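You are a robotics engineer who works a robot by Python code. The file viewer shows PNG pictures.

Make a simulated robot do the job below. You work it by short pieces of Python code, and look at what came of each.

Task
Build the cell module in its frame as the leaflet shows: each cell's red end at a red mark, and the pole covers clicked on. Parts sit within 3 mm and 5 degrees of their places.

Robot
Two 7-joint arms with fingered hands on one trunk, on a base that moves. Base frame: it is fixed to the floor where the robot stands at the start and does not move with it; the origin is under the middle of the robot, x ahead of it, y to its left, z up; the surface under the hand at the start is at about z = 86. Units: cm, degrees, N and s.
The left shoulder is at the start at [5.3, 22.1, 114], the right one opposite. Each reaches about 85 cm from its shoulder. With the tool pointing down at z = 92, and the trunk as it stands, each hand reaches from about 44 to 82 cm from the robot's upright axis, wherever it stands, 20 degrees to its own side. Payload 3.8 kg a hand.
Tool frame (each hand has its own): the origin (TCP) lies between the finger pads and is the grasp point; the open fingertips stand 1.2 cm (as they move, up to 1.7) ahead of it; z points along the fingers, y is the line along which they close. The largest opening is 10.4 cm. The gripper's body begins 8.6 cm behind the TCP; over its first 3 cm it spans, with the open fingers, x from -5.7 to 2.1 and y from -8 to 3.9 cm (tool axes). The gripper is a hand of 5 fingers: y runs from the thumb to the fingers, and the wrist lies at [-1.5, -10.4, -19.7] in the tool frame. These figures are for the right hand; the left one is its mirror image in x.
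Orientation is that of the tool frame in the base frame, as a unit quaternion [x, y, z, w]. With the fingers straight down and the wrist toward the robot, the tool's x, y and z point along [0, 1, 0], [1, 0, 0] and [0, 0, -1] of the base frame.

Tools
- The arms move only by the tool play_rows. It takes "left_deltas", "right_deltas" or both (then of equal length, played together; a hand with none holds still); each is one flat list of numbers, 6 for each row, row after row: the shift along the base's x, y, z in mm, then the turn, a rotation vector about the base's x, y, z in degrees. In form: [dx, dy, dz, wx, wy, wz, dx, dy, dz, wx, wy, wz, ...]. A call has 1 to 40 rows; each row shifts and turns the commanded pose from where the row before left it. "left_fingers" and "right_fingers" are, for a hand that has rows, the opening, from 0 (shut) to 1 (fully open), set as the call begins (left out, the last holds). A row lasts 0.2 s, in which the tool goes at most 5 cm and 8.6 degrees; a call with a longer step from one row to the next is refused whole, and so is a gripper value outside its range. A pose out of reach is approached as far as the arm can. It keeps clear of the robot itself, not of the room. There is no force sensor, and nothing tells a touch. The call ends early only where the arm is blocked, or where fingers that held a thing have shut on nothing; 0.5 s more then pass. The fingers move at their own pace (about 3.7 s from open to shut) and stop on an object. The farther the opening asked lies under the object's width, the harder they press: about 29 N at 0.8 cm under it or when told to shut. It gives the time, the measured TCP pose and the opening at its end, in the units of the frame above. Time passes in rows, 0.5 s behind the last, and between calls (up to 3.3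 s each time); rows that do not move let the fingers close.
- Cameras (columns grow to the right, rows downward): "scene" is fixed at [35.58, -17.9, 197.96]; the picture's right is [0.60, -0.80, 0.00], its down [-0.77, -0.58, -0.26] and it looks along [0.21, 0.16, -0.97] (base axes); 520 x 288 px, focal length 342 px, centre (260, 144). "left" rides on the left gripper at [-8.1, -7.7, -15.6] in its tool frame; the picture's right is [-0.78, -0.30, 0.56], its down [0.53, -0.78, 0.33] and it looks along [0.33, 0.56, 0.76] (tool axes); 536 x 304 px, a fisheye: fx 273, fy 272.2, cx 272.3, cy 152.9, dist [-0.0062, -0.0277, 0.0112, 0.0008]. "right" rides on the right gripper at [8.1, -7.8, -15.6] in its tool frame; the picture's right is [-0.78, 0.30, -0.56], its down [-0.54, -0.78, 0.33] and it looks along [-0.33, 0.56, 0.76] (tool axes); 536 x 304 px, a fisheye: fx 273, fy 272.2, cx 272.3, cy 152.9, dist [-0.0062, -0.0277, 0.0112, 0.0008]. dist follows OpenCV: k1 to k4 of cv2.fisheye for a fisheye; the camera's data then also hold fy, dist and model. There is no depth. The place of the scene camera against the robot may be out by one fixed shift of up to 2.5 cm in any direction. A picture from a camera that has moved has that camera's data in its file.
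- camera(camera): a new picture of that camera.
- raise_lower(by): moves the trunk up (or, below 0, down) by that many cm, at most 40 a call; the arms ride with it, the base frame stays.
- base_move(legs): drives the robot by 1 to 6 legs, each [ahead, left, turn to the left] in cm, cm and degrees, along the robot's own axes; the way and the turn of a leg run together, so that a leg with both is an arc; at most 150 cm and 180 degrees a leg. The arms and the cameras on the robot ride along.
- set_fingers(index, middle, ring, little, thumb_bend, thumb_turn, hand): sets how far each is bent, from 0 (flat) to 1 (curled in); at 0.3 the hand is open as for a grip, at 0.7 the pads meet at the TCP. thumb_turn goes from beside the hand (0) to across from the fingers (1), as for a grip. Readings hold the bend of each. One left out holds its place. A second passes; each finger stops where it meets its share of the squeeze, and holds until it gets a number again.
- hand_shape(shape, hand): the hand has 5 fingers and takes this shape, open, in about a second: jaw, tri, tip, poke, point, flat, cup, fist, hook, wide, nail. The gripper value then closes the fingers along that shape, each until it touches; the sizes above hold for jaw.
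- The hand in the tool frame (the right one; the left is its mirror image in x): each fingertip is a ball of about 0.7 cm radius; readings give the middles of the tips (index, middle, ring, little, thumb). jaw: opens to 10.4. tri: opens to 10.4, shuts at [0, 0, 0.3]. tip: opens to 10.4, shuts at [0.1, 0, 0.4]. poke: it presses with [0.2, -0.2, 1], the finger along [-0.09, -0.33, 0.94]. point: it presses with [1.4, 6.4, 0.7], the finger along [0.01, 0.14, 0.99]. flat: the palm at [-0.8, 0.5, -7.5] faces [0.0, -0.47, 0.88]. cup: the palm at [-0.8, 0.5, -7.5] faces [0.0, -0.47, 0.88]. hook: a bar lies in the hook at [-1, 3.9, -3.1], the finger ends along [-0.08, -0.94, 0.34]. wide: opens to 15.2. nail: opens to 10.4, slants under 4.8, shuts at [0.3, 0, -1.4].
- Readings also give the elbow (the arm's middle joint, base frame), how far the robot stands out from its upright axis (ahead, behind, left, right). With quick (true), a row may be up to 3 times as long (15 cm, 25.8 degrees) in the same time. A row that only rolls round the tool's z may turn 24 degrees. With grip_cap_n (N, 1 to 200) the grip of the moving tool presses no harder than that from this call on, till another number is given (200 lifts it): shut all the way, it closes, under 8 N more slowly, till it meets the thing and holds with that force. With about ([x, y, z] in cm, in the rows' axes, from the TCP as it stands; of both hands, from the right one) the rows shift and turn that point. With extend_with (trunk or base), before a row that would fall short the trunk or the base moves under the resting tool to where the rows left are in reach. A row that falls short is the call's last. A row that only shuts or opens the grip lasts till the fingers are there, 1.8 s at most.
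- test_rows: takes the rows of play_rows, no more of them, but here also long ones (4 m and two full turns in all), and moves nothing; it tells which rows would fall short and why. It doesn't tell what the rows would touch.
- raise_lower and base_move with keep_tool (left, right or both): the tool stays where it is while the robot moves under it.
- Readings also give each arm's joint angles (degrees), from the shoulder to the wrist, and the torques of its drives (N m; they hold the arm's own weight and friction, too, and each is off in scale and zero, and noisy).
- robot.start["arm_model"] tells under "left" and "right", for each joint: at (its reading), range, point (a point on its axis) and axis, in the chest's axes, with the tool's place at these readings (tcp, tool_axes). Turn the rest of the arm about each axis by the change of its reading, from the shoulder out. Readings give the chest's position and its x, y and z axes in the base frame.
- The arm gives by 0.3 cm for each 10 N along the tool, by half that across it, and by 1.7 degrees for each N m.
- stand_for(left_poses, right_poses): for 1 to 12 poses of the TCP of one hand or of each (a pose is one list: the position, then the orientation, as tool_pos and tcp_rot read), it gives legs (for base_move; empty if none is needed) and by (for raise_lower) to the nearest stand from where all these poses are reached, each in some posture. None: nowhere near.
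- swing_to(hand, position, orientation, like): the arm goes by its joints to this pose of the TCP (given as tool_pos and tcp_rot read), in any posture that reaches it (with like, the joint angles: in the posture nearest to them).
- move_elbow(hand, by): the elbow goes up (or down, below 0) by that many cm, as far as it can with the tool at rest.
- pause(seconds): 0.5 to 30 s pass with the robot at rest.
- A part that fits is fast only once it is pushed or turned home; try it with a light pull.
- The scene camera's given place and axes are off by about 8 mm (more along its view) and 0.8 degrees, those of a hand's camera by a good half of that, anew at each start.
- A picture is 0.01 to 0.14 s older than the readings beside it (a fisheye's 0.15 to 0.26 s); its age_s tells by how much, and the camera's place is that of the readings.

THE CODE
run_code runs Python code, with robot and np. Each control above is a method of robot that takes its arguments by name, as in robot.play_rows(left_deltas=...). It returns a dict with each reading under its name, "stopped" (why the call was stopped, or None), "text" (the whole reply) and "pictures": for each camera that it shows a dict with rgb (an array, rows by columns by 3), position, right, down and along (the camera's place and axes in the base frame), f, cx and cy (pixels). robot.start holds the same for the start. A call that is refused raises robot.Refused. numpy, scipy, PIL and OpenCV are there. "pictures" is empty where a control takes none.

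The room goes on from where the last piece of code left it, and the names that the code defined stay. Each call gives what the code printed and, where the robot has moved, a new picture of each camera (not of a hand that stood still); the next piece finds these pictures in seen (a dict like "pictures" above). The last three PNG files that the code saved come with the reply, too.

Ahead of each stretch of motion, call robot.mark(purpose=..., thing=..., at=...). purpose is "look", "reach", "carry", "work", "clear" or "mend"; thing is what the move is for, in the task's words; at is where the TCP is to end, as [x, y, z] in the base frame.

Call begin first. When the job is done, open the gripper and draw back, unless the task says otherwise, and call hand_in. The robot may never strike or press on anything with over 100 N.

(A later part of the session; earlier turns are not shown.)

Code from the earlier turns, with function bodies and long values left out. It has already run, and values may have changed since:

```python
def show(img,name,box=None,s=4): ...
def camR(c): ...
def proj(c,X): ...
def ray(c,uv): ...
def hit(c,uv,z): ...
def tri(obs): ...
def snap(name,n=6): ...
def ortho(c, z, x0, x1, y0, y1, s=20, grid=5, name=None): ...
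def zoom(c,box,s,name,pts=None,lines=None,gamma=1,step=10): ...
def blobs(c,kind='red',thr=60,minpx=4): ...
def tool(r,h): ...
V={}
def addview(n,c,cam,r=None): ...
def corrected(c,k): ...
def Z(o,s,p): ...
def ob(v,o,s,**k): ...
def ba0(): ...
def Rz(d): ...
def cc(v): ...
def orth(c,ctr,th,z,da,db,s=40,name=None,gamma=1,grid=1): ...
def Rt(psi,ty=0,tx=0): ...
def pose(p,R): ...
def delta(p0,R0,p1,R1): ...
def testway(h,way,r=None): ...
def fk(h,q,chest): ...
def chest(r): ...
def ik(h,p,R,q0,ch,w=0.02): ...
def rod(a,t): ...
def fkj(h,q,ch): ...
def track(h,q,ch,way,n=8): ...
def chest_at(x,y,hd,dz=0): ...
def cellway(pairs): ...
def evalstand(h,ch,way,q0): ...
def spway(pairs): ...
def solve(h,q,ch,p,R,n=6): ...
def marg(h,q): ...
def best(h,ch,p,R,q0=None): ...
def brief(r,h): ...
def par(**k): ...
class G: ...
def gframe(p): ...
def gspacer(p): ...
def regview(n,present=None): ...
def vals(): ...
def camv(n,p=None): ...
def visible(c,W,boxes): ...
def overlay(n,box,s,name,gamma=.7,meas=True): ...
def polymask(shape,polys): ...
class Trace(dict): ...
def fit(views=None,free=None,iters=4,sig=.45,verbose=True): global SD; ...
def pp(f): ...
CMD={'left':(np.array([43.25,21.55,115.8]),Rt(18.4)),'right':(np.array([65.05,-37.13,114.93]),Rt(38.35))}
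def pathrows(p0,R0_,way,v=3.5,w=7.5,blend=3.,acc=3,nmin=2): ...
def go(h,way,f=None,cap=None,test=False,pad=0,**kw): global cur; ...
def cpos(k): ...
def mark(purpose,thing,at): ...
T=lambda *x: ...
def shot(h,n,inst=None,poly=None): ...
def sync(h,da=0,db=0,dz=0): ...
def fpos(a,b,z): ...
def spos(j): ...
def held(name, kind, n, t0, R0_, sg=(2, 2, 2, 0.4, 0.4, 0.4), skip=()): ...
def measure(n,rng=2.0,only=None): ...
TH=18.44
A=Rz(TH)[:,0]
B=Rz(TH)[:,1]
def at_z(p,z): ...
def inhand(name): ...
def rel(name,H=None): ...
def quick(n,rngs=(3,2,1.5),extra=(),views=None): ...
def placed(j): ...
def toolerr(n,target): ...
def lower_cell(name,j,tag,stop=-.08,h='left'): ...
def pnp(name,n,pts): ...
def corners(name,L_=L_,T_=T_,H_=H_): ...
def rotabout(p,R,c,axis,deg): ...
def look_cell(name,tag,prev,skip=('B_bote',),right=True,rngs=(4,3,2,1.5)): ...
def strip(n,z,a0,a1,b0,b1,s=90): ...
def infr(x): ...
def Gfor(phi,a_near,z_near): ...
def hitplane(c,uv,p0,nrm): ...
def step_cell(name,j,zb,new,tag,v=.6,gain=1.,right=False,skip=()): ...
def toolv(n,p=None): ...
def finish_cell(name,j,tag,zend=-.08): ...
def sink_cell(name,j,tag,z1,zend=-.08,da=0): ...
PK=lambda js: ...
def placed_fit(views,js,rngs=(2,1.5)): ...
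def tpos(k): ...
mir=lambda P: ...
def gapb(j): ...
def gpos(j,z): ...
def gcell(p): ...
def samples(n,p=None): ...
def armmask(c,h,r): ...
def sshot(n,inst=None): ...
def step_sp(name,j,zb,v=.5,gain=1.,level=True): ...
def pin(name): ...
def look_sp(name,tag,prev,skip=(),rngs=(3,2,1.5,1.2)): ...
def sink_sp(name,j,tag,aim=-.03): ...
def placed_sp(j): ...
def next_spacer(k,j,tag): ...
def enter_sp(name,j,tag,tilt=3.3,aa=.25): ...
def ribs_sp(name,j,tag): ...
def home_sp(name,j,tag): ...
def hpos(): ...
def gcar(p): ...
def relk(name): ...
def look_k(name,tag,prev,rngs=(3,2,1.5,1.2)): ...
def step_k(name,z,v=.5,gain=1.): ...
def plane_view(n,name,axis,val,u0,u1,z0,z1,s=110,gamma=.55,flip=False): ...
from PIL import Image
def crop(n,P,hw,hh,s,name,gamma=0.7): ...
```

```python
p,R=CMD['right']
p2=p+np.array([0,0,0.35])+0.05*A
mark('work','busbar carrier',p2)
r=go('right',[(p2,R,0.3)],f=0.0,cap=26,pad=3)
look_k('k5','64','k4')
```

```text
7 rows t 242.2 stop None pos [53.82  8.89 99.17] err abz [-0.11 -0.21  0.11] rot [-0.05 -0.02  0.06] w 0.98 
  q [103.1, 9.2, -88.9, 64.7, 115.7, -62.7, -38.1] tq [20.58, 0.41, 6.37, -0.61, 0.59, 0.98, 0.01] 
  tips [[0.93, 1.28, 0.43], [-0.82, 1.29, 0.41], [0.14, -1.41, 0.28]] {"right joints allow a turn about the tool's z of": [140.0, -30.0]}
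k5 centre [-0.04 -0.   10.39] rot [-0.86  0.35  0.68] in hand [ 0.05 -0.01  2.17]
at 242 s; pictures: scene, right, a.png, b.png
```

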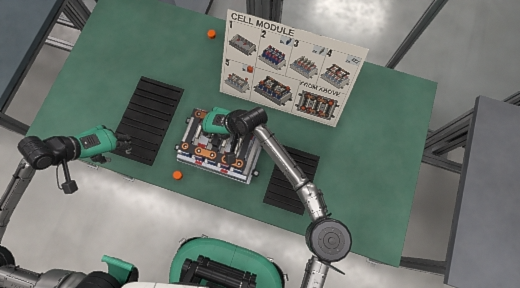

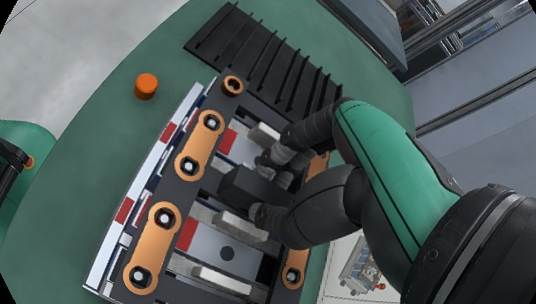

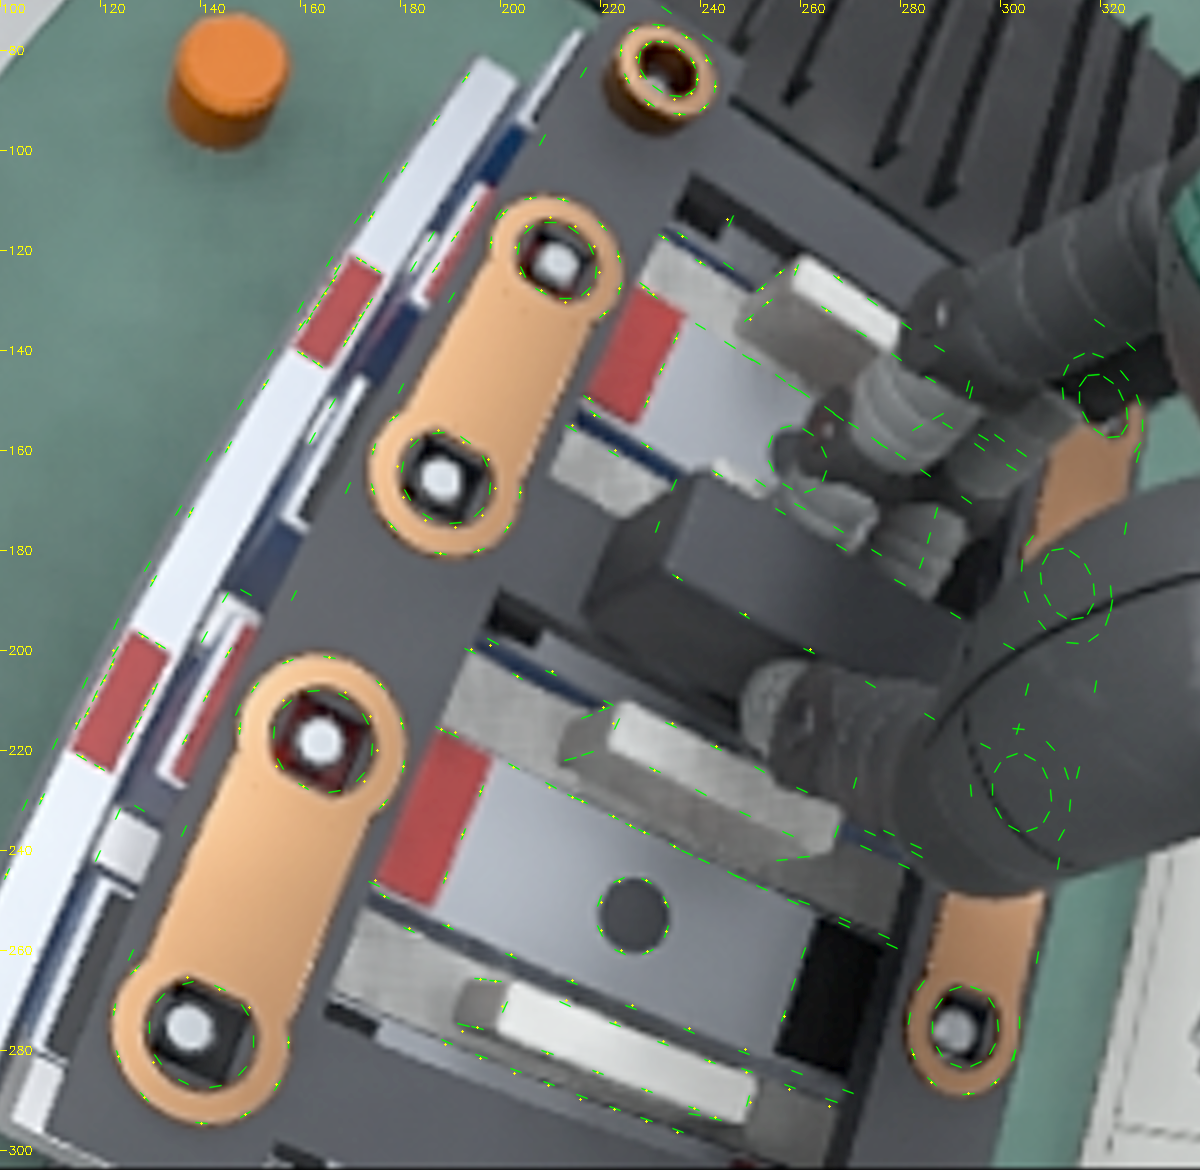

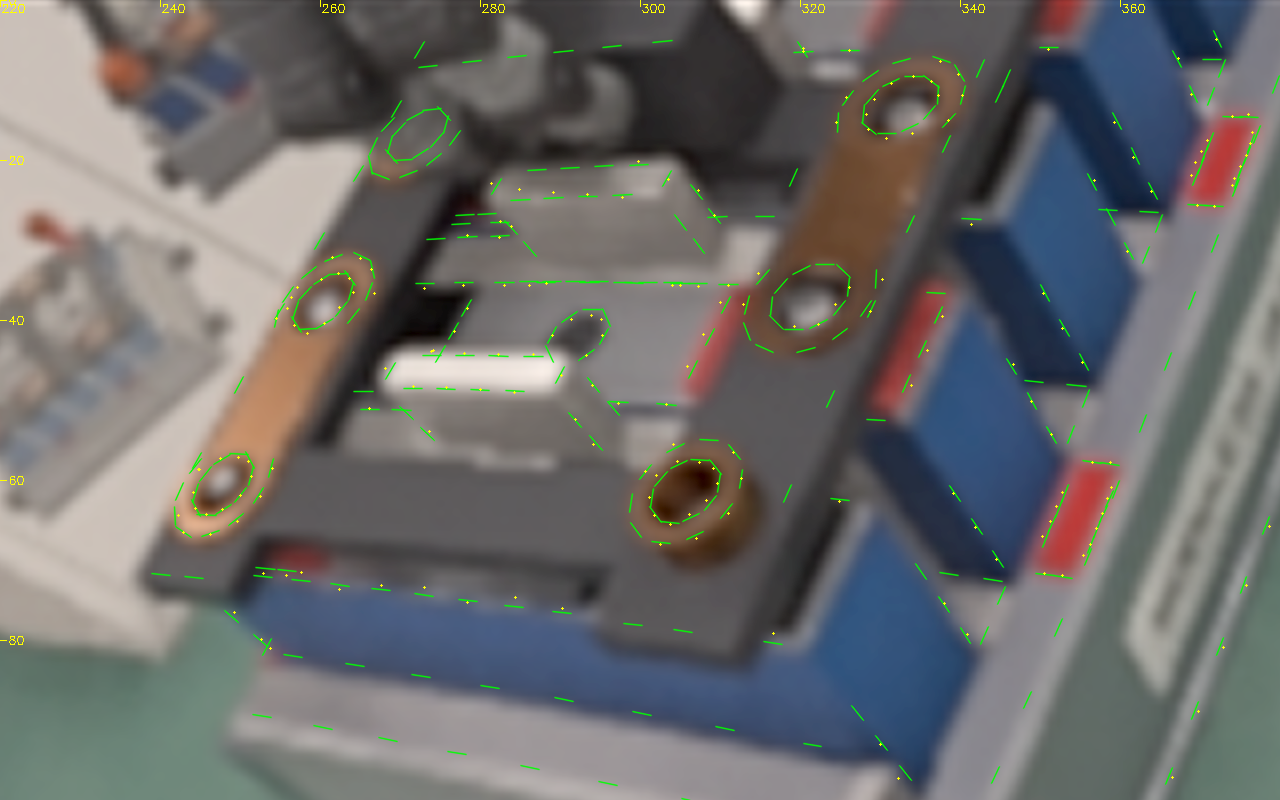

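```python
p,R=CMD['right']
from scipy.spatial.transform import Rotation as Rot
R2=Rot.from_rotvec(np.radians(0.4)*A).as_matrix()@Rz(-0.8)@R
p2=p+np.array([0,0,-0.3])
r=go('right',[(p+np.array([0,0,-0.03]),R2,0.15),(p2,R2,0.15)])
look_k('k6','65','k5')
```

```text
4 rows t 243.7 stop None pos [53.72  9.03 98.97] err abz [-0.16 -0.04  0.21] rot [0.   0.03 0.39] w 0.93 
  q [102.6, 9.8, -88.8, 65.4, 115.6, -62.0, -37.7] tq [19.55, 1.31, 5.49, -0.98, 0.15, 0.61, 0.01] 
  tips [[0.93, 1.28, 0.43], [-0.85, 1.31, 0.41], [0.01, -1.37, 0.21]] {"right joints allow a turn about the tool's z of": [150.0, -30.0]}
k6 centre [-0.    0.01 10.16] rot [-0.24  0.16 -0.3 ] in hand [-0.05  0.    2.18]
at 244 s; pictures: scene, a.png, b.png
```

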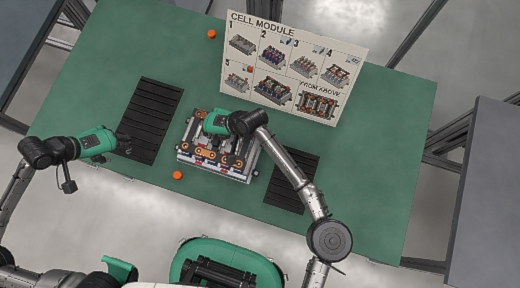

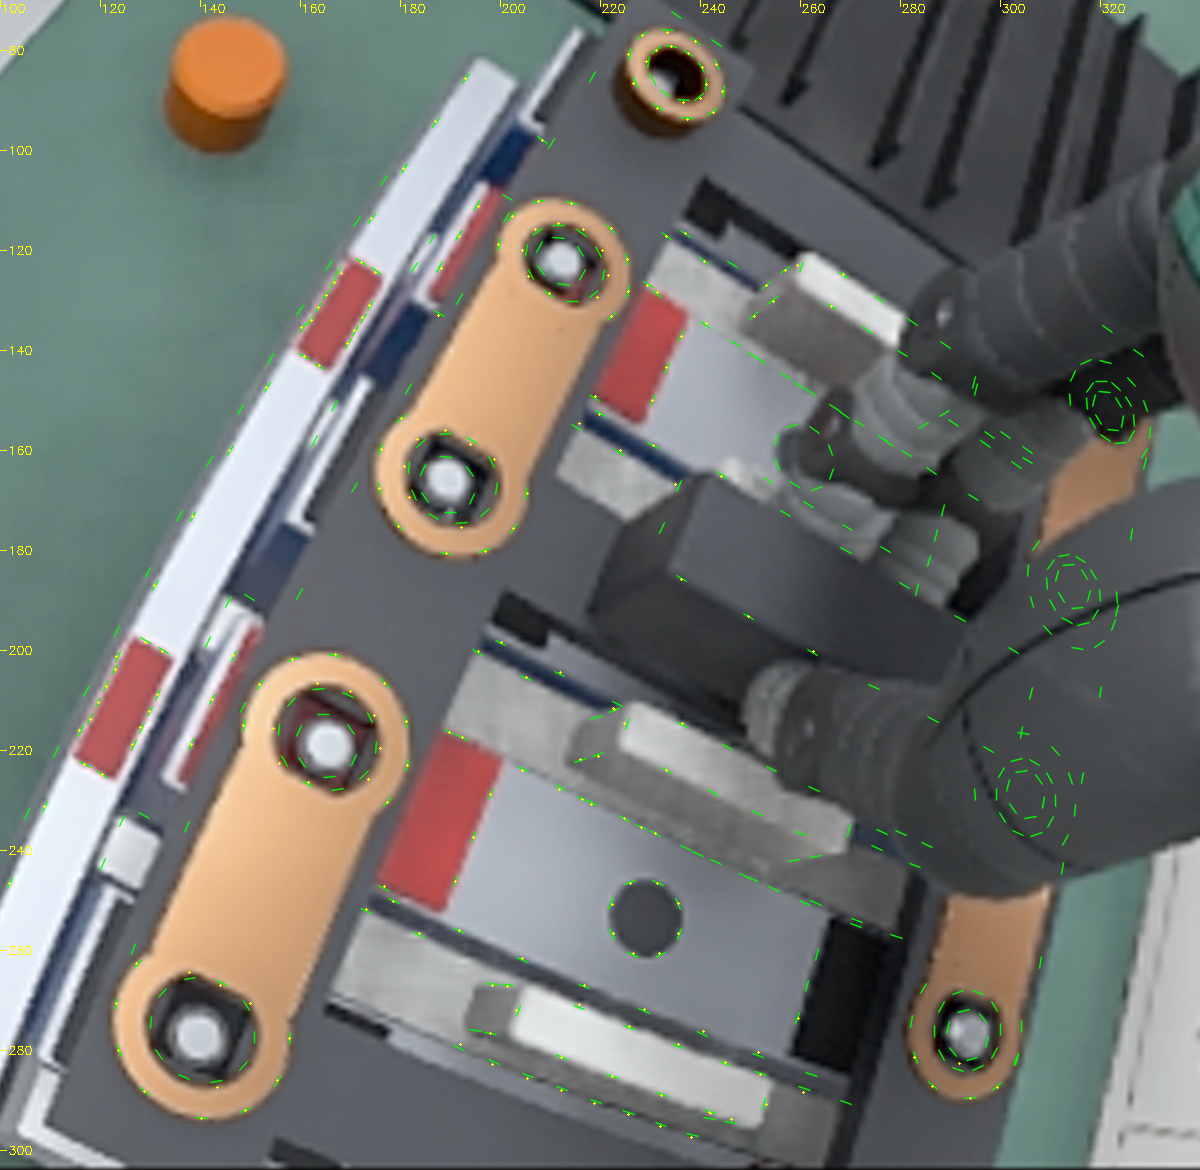

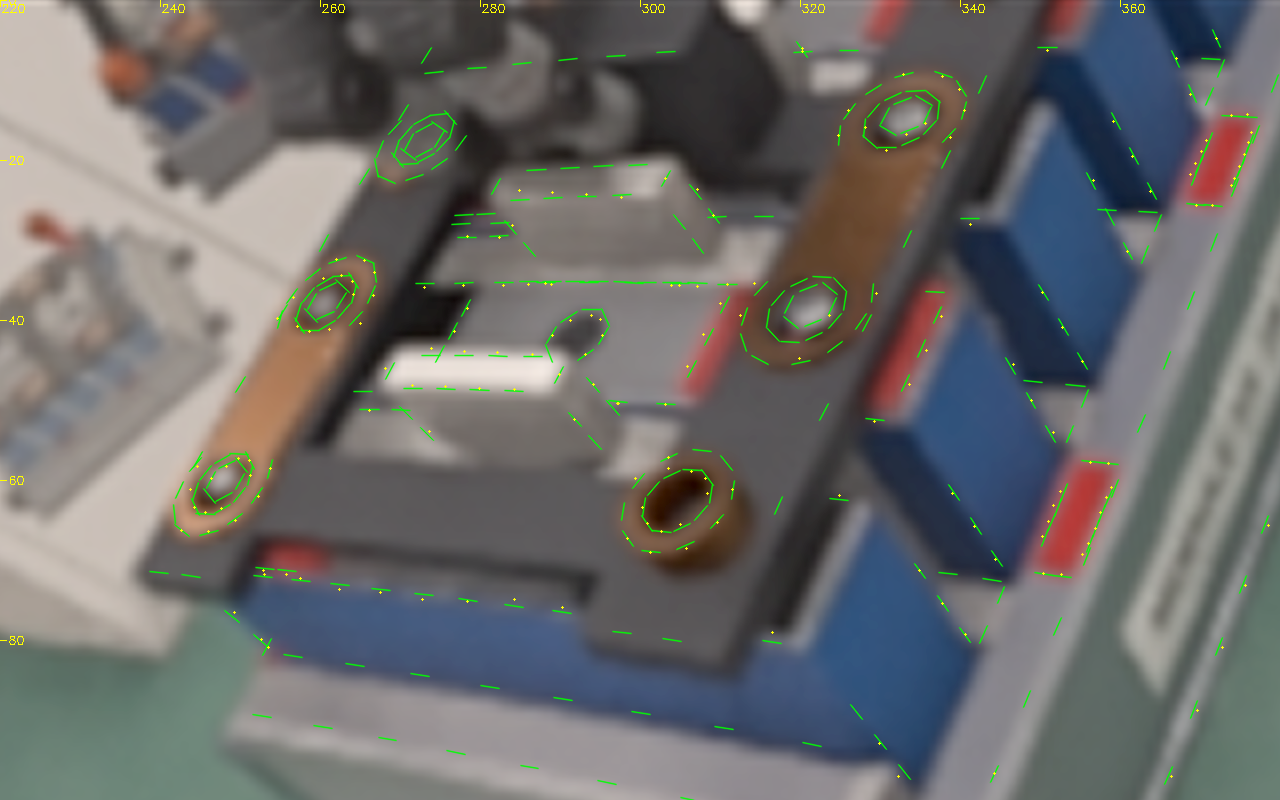

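```python
p,R=CMD['right']
P_touch=p.copy()
R2=Rz(0.2)@R
p2=p+np.array([0,0,-0.85])-0.03*A-0.05*B
r=go('right',[(p2,R2,0.2)])
look_k('k7','66','k6')
```

```text
7 rows t 245.2 stop None pos [53.74  8.92 98.77] err abz [-0.14 -0.1   0.86] rot [ 0.47 -0.01  0.07] w 0.94 
  q [102.2, 9.9, -88.6, 65.6, 115.3, -61.6, -37.9] tq [12.17, 0.65, 2.01, -0.36, -0.79, -1.01, -0.05] 
  tips [[0.93, 1.28, 0.43], [-0.85, 1.31, 0.41], [0.01, -1.37, 0.21]] {"right joints allow a turn about the tool's z of": [150.0, -30.0]}
k7 centre [ 0.   -0.02 10.15] rot [-0.25  0.1  -0.28] in hand [-0.05 -0.    2.09]
at 245 s; pictures: scene, a.png, b.png
```

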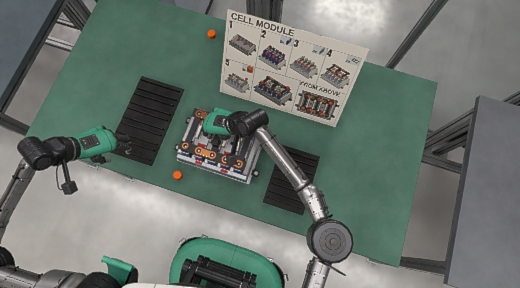

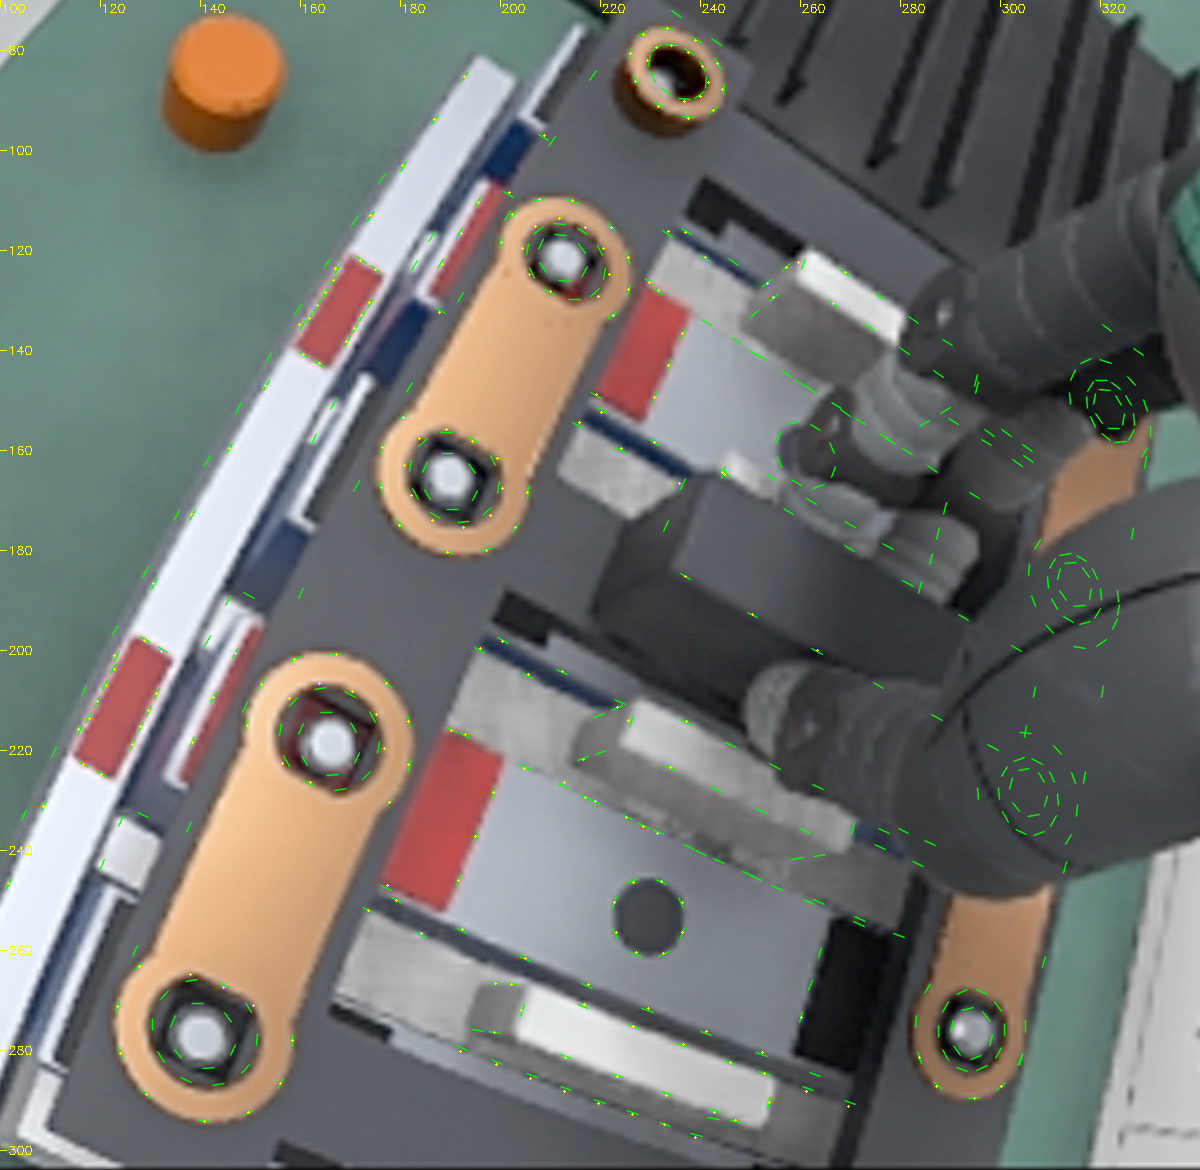

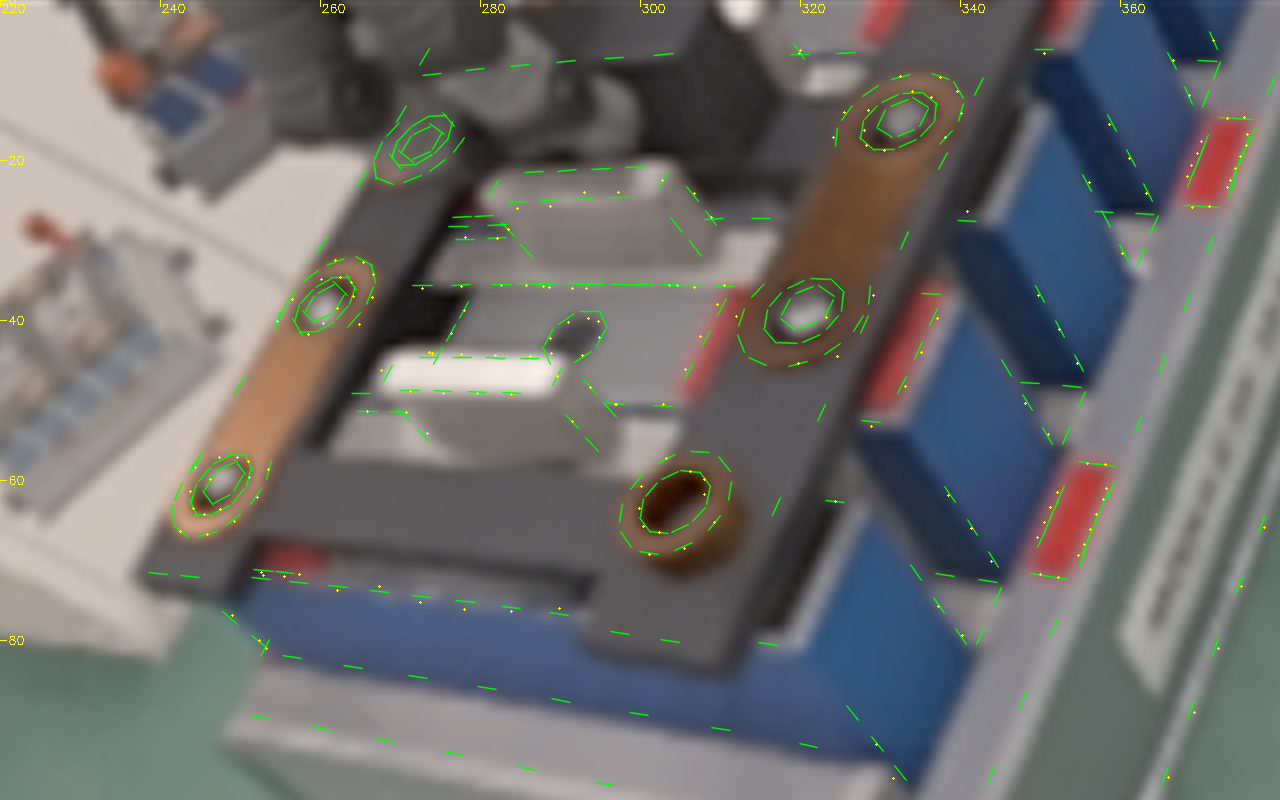

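```python
p,R=CMD['right']
p2=p+np.array([0,0,-0.95])
r=go('right',[(p2,R,0.25)],f=0.0,cap=200)
look_k('k8','67','k7')
```

```text
6 rows t 246.5 stop None pos [53.52  9.05 98.67] err abz [-0.31  0.09  1.71] rot [ 0.73 -0.21  0.29] w 1.18 
  q [101.8, 9.9, -88.4, 65.8, 114.9, -61.3, -37.9] tq [3.15, 0.81, -1.94, -0.16, -2.12, -1.83, -0.14] 
  tips [[0.73, 1.21, 0.35], [-1.52, 1.2, 0.26], [-0.17, -1.39, 0.27]] {"right joints allow a turn about the tool's z of": [150.0, -30.0]}
k8 centre [ 0.    0.01 10.12] rot [-0.11 -0.16 -0.33] in hand [-0.23 -0.08  2.  ]
at 247 s; pictures: scene, a.png, b.png
```

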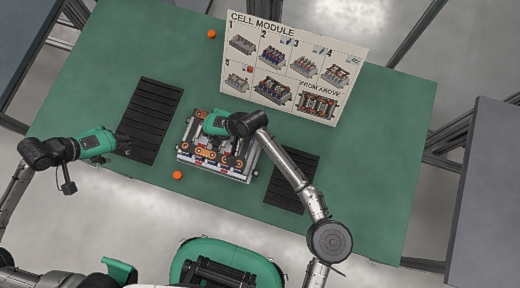

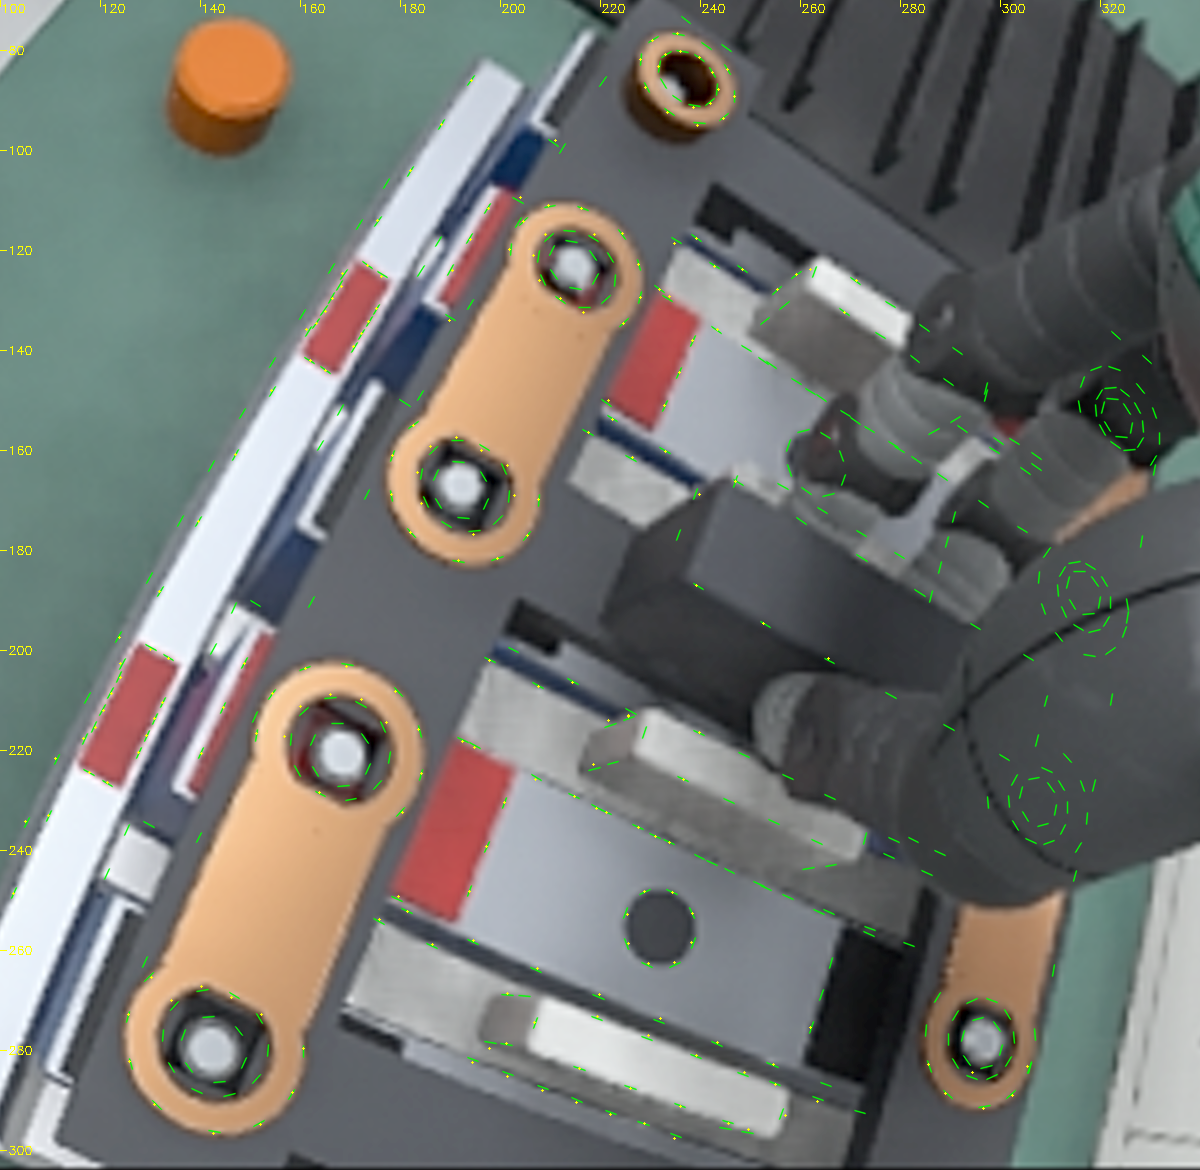

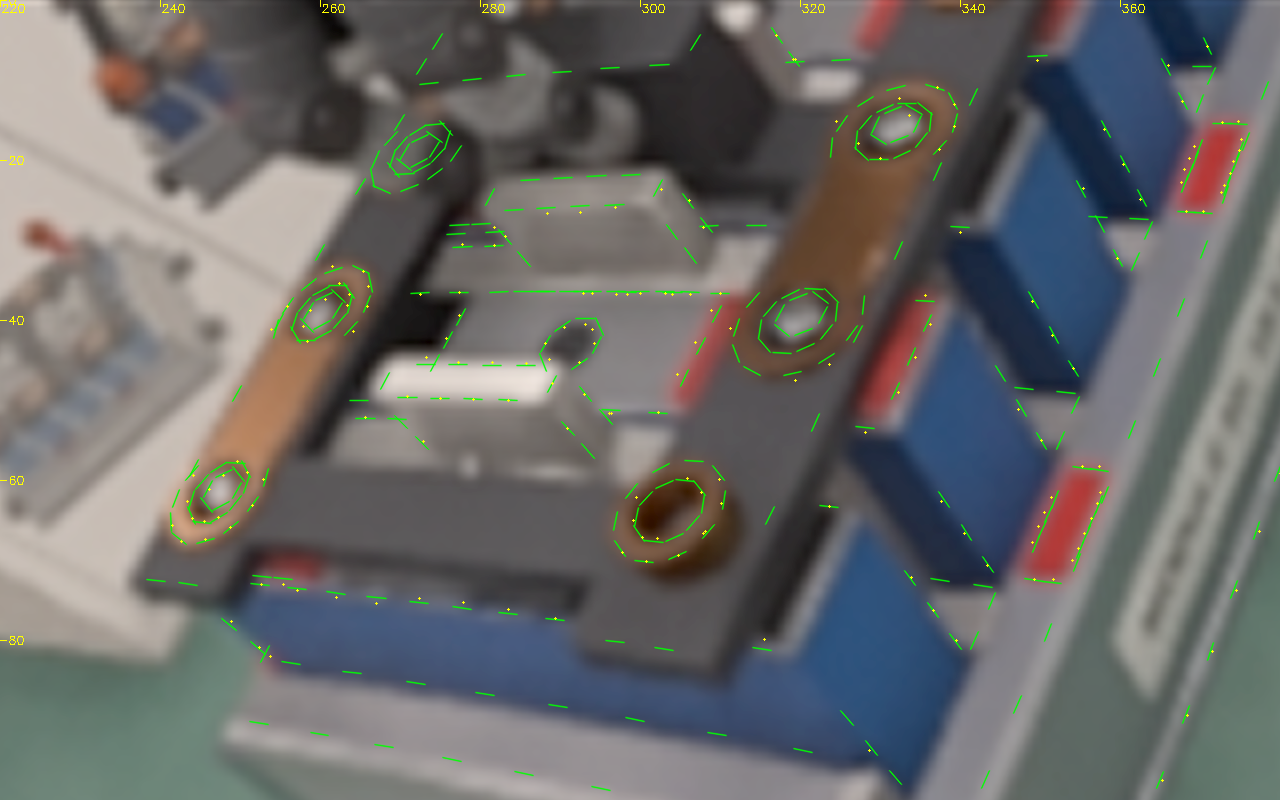

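```python
for n in ['L65','L66','L67']:
    print(n,V[n]['r']['left_tool_pos'],np.round(toolv(n)[0],2),V[n]['r']['chest position'])
# leaflet plane
P0=72.6*A+0*B+np.array([0,0,86.0]); U=(84-72.6)*A+np.array([0,0,22.0]); U/=np.linalg.norm(U); N=np.cross(B,U)
cs=camv('S63')
for uv in [(273,90),(236,83),(317,104),(335,75)]:
    X=hitplane(cs,np.array(uv,float),P0,N); print(uv,np.round(X,1))
Xf=np.ravel(hitplane(cs,np.array((273,90),float),P0,N))
res=[]
for n in V:
    if n[0]=='S': continue
    c=camv(n); d=Xf-np.array(c['position'])
    if d@np.array(c['along'])<0: continue
    uv=proj(c,Xf)
    if 10<uv[0]<526 and 5<uv[1]<300:
        J=np.array([proj(c,Xf+B)-uv,proj(c,Xf+U)-uv])
        res.append((round(np.sqrt(abs(np.linalg.det(J))),1),n,np.round(uv).tolist()))
print(sorted(res,reverse=True)[:25])
```

```text
L65 [31.92, 26.99, 103.99] [ 31.91  26.89 103.95] [7.69, -19.27, 114.7]
L66 [31.83, 26.91, 104.09] [ 31.84  26.86 104.  ] [7.65, -19.31, 114.6]
L67 [31.6, 26.85, 104.08] [ 31.68  26.77 104.07] [7.39, -19.5, 114.67]
(273, 90) [78.4  5.8 92.9]
(236, 83) [73.5 17.7 91.3]
(317, 104) [83.1 -8.7 92.7]
(335, 75) [ 89.2  -8.9 103.9]
[(np.float64(8.6), 'L6', [521.0, 119.0]), (np.float64(7.6), 'R36', [189.0, 18.0]), (np.float64(7.0), 'L29', [145.0, 238.0]), (np.float64(7.0), 'L28', [146.0, 238.0]), (np.float64(6.7), 'L27', [167.0, 244.0]), (np.float64(6.6), 'L26', [173.0, 244.0]), (np.float64(6.5), 'L25', [179.0, 244.0]), (np.float64(6.0), 'L34', [147.0, 187.0]), (np.float64(5.8), 'L33', [162.0, 191.0]), (np.float64(5.7), 'L32', [169.0, 193.0]), (np.float64(5.7), 'L31', [172.0, 194.0]), (np.float64(5.1), 'R0', [109.0, 35.0]), (np.float64(4.8), 'L2', [406.0, 21.0]), (np.float64(4.6), 'L0', [382.0, 27.0])]
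at 247 s; pictures: none, as the robot has not moved
```

```python
crop('R36',Xf,60,50,10,'a.png',0.8)
crop('R47p',np.array([81.36,-34.97,86.7]),70,50,9,'b.png',0.5)
crop('R58',np.array([81.36,-34.97,86.7]),150,150,4,'c.png',0.5)
```

```text
at 247 s; pictures: a.png, b.png, c.png
```

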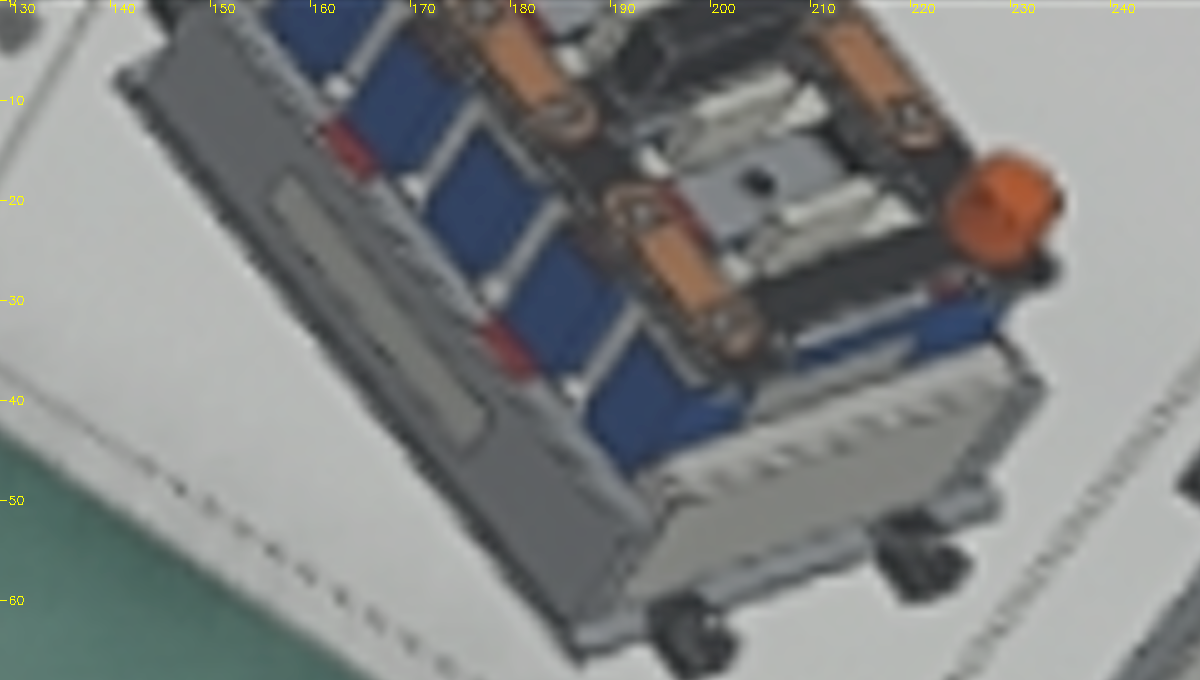

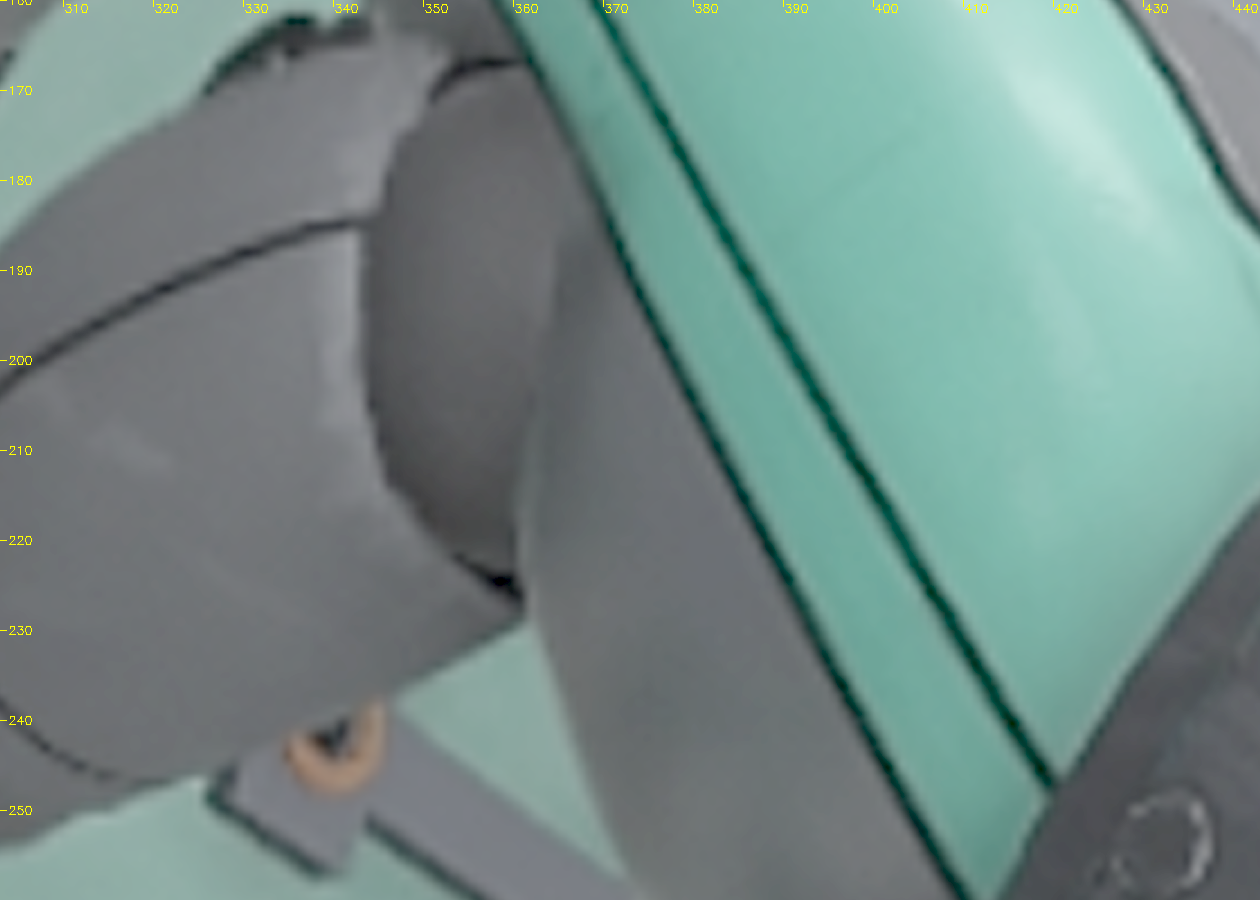

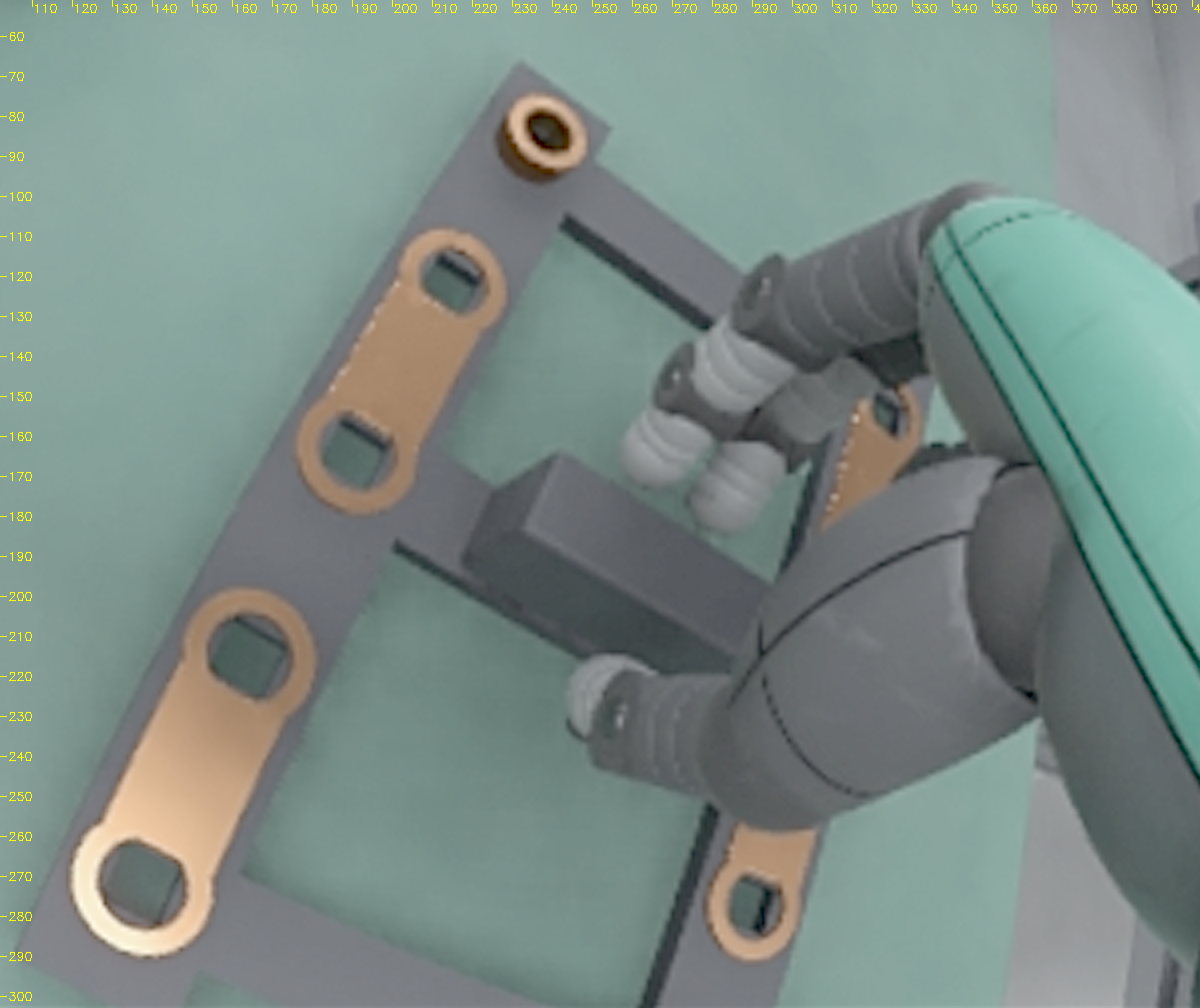

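```python
import cv2
from PIL import ImageDraw
def leafview(n,Xc,hw,hh,s,name,gamma=0.8,grid=True):
    c=camv(n)
    us=(np.arange(int(2*hw*s))+0.5)/s-hw; vs=hh-(np.arange(int(2*hh*s))+0.5)/s
    uu,vv=np.meshgrid(us,vs)
    X=Xc+(-B)*uu[...,None]+U*vv[...,None]
    uv=proj(c,X.reshape(-1,3)).reshape(len(vs),len(us),2).astype(np.float32)
    im=cv2.remap(np.asarray(c['rgb']),uv[...,0]-0.5,uv[...,1]-0.5,cv2.INTER_LANCZOS4)
    raw=im.copy()
    im=(255*np.clip(im/200.,0,1)**gamma).astype(np.uint8)
    I=Image.fromarray(im); d=ImageDraw.Draw(I)
    if grid:
        for x in range(0,im.shape[1],50):
            d.text((x+2,0),str(x),fill=(255,255,0))
            for y in range(0,im.shape[0],50): d.point((x,y),fill=(0,255,255)); d.point((x+1,y),fill=(0,255,255)); d.point((x,y+1),fill=(0,255,255))
        for y in range(0,im.shape[0],50): d.text((0,y),str(y),fill=(255,255,0))
    I.save(name); return raw
LF=leafview('R36',Xf,7.5,6.5,80,'a.png')
LF2=leafview('L29',Xf,7.5,6.5,80,'b.png')
LF3=leafview('R0',Xf,7.5,6.5,80,'c.png')
```

```text
at 247 s; pictures: a.png, b.png, c.png
```

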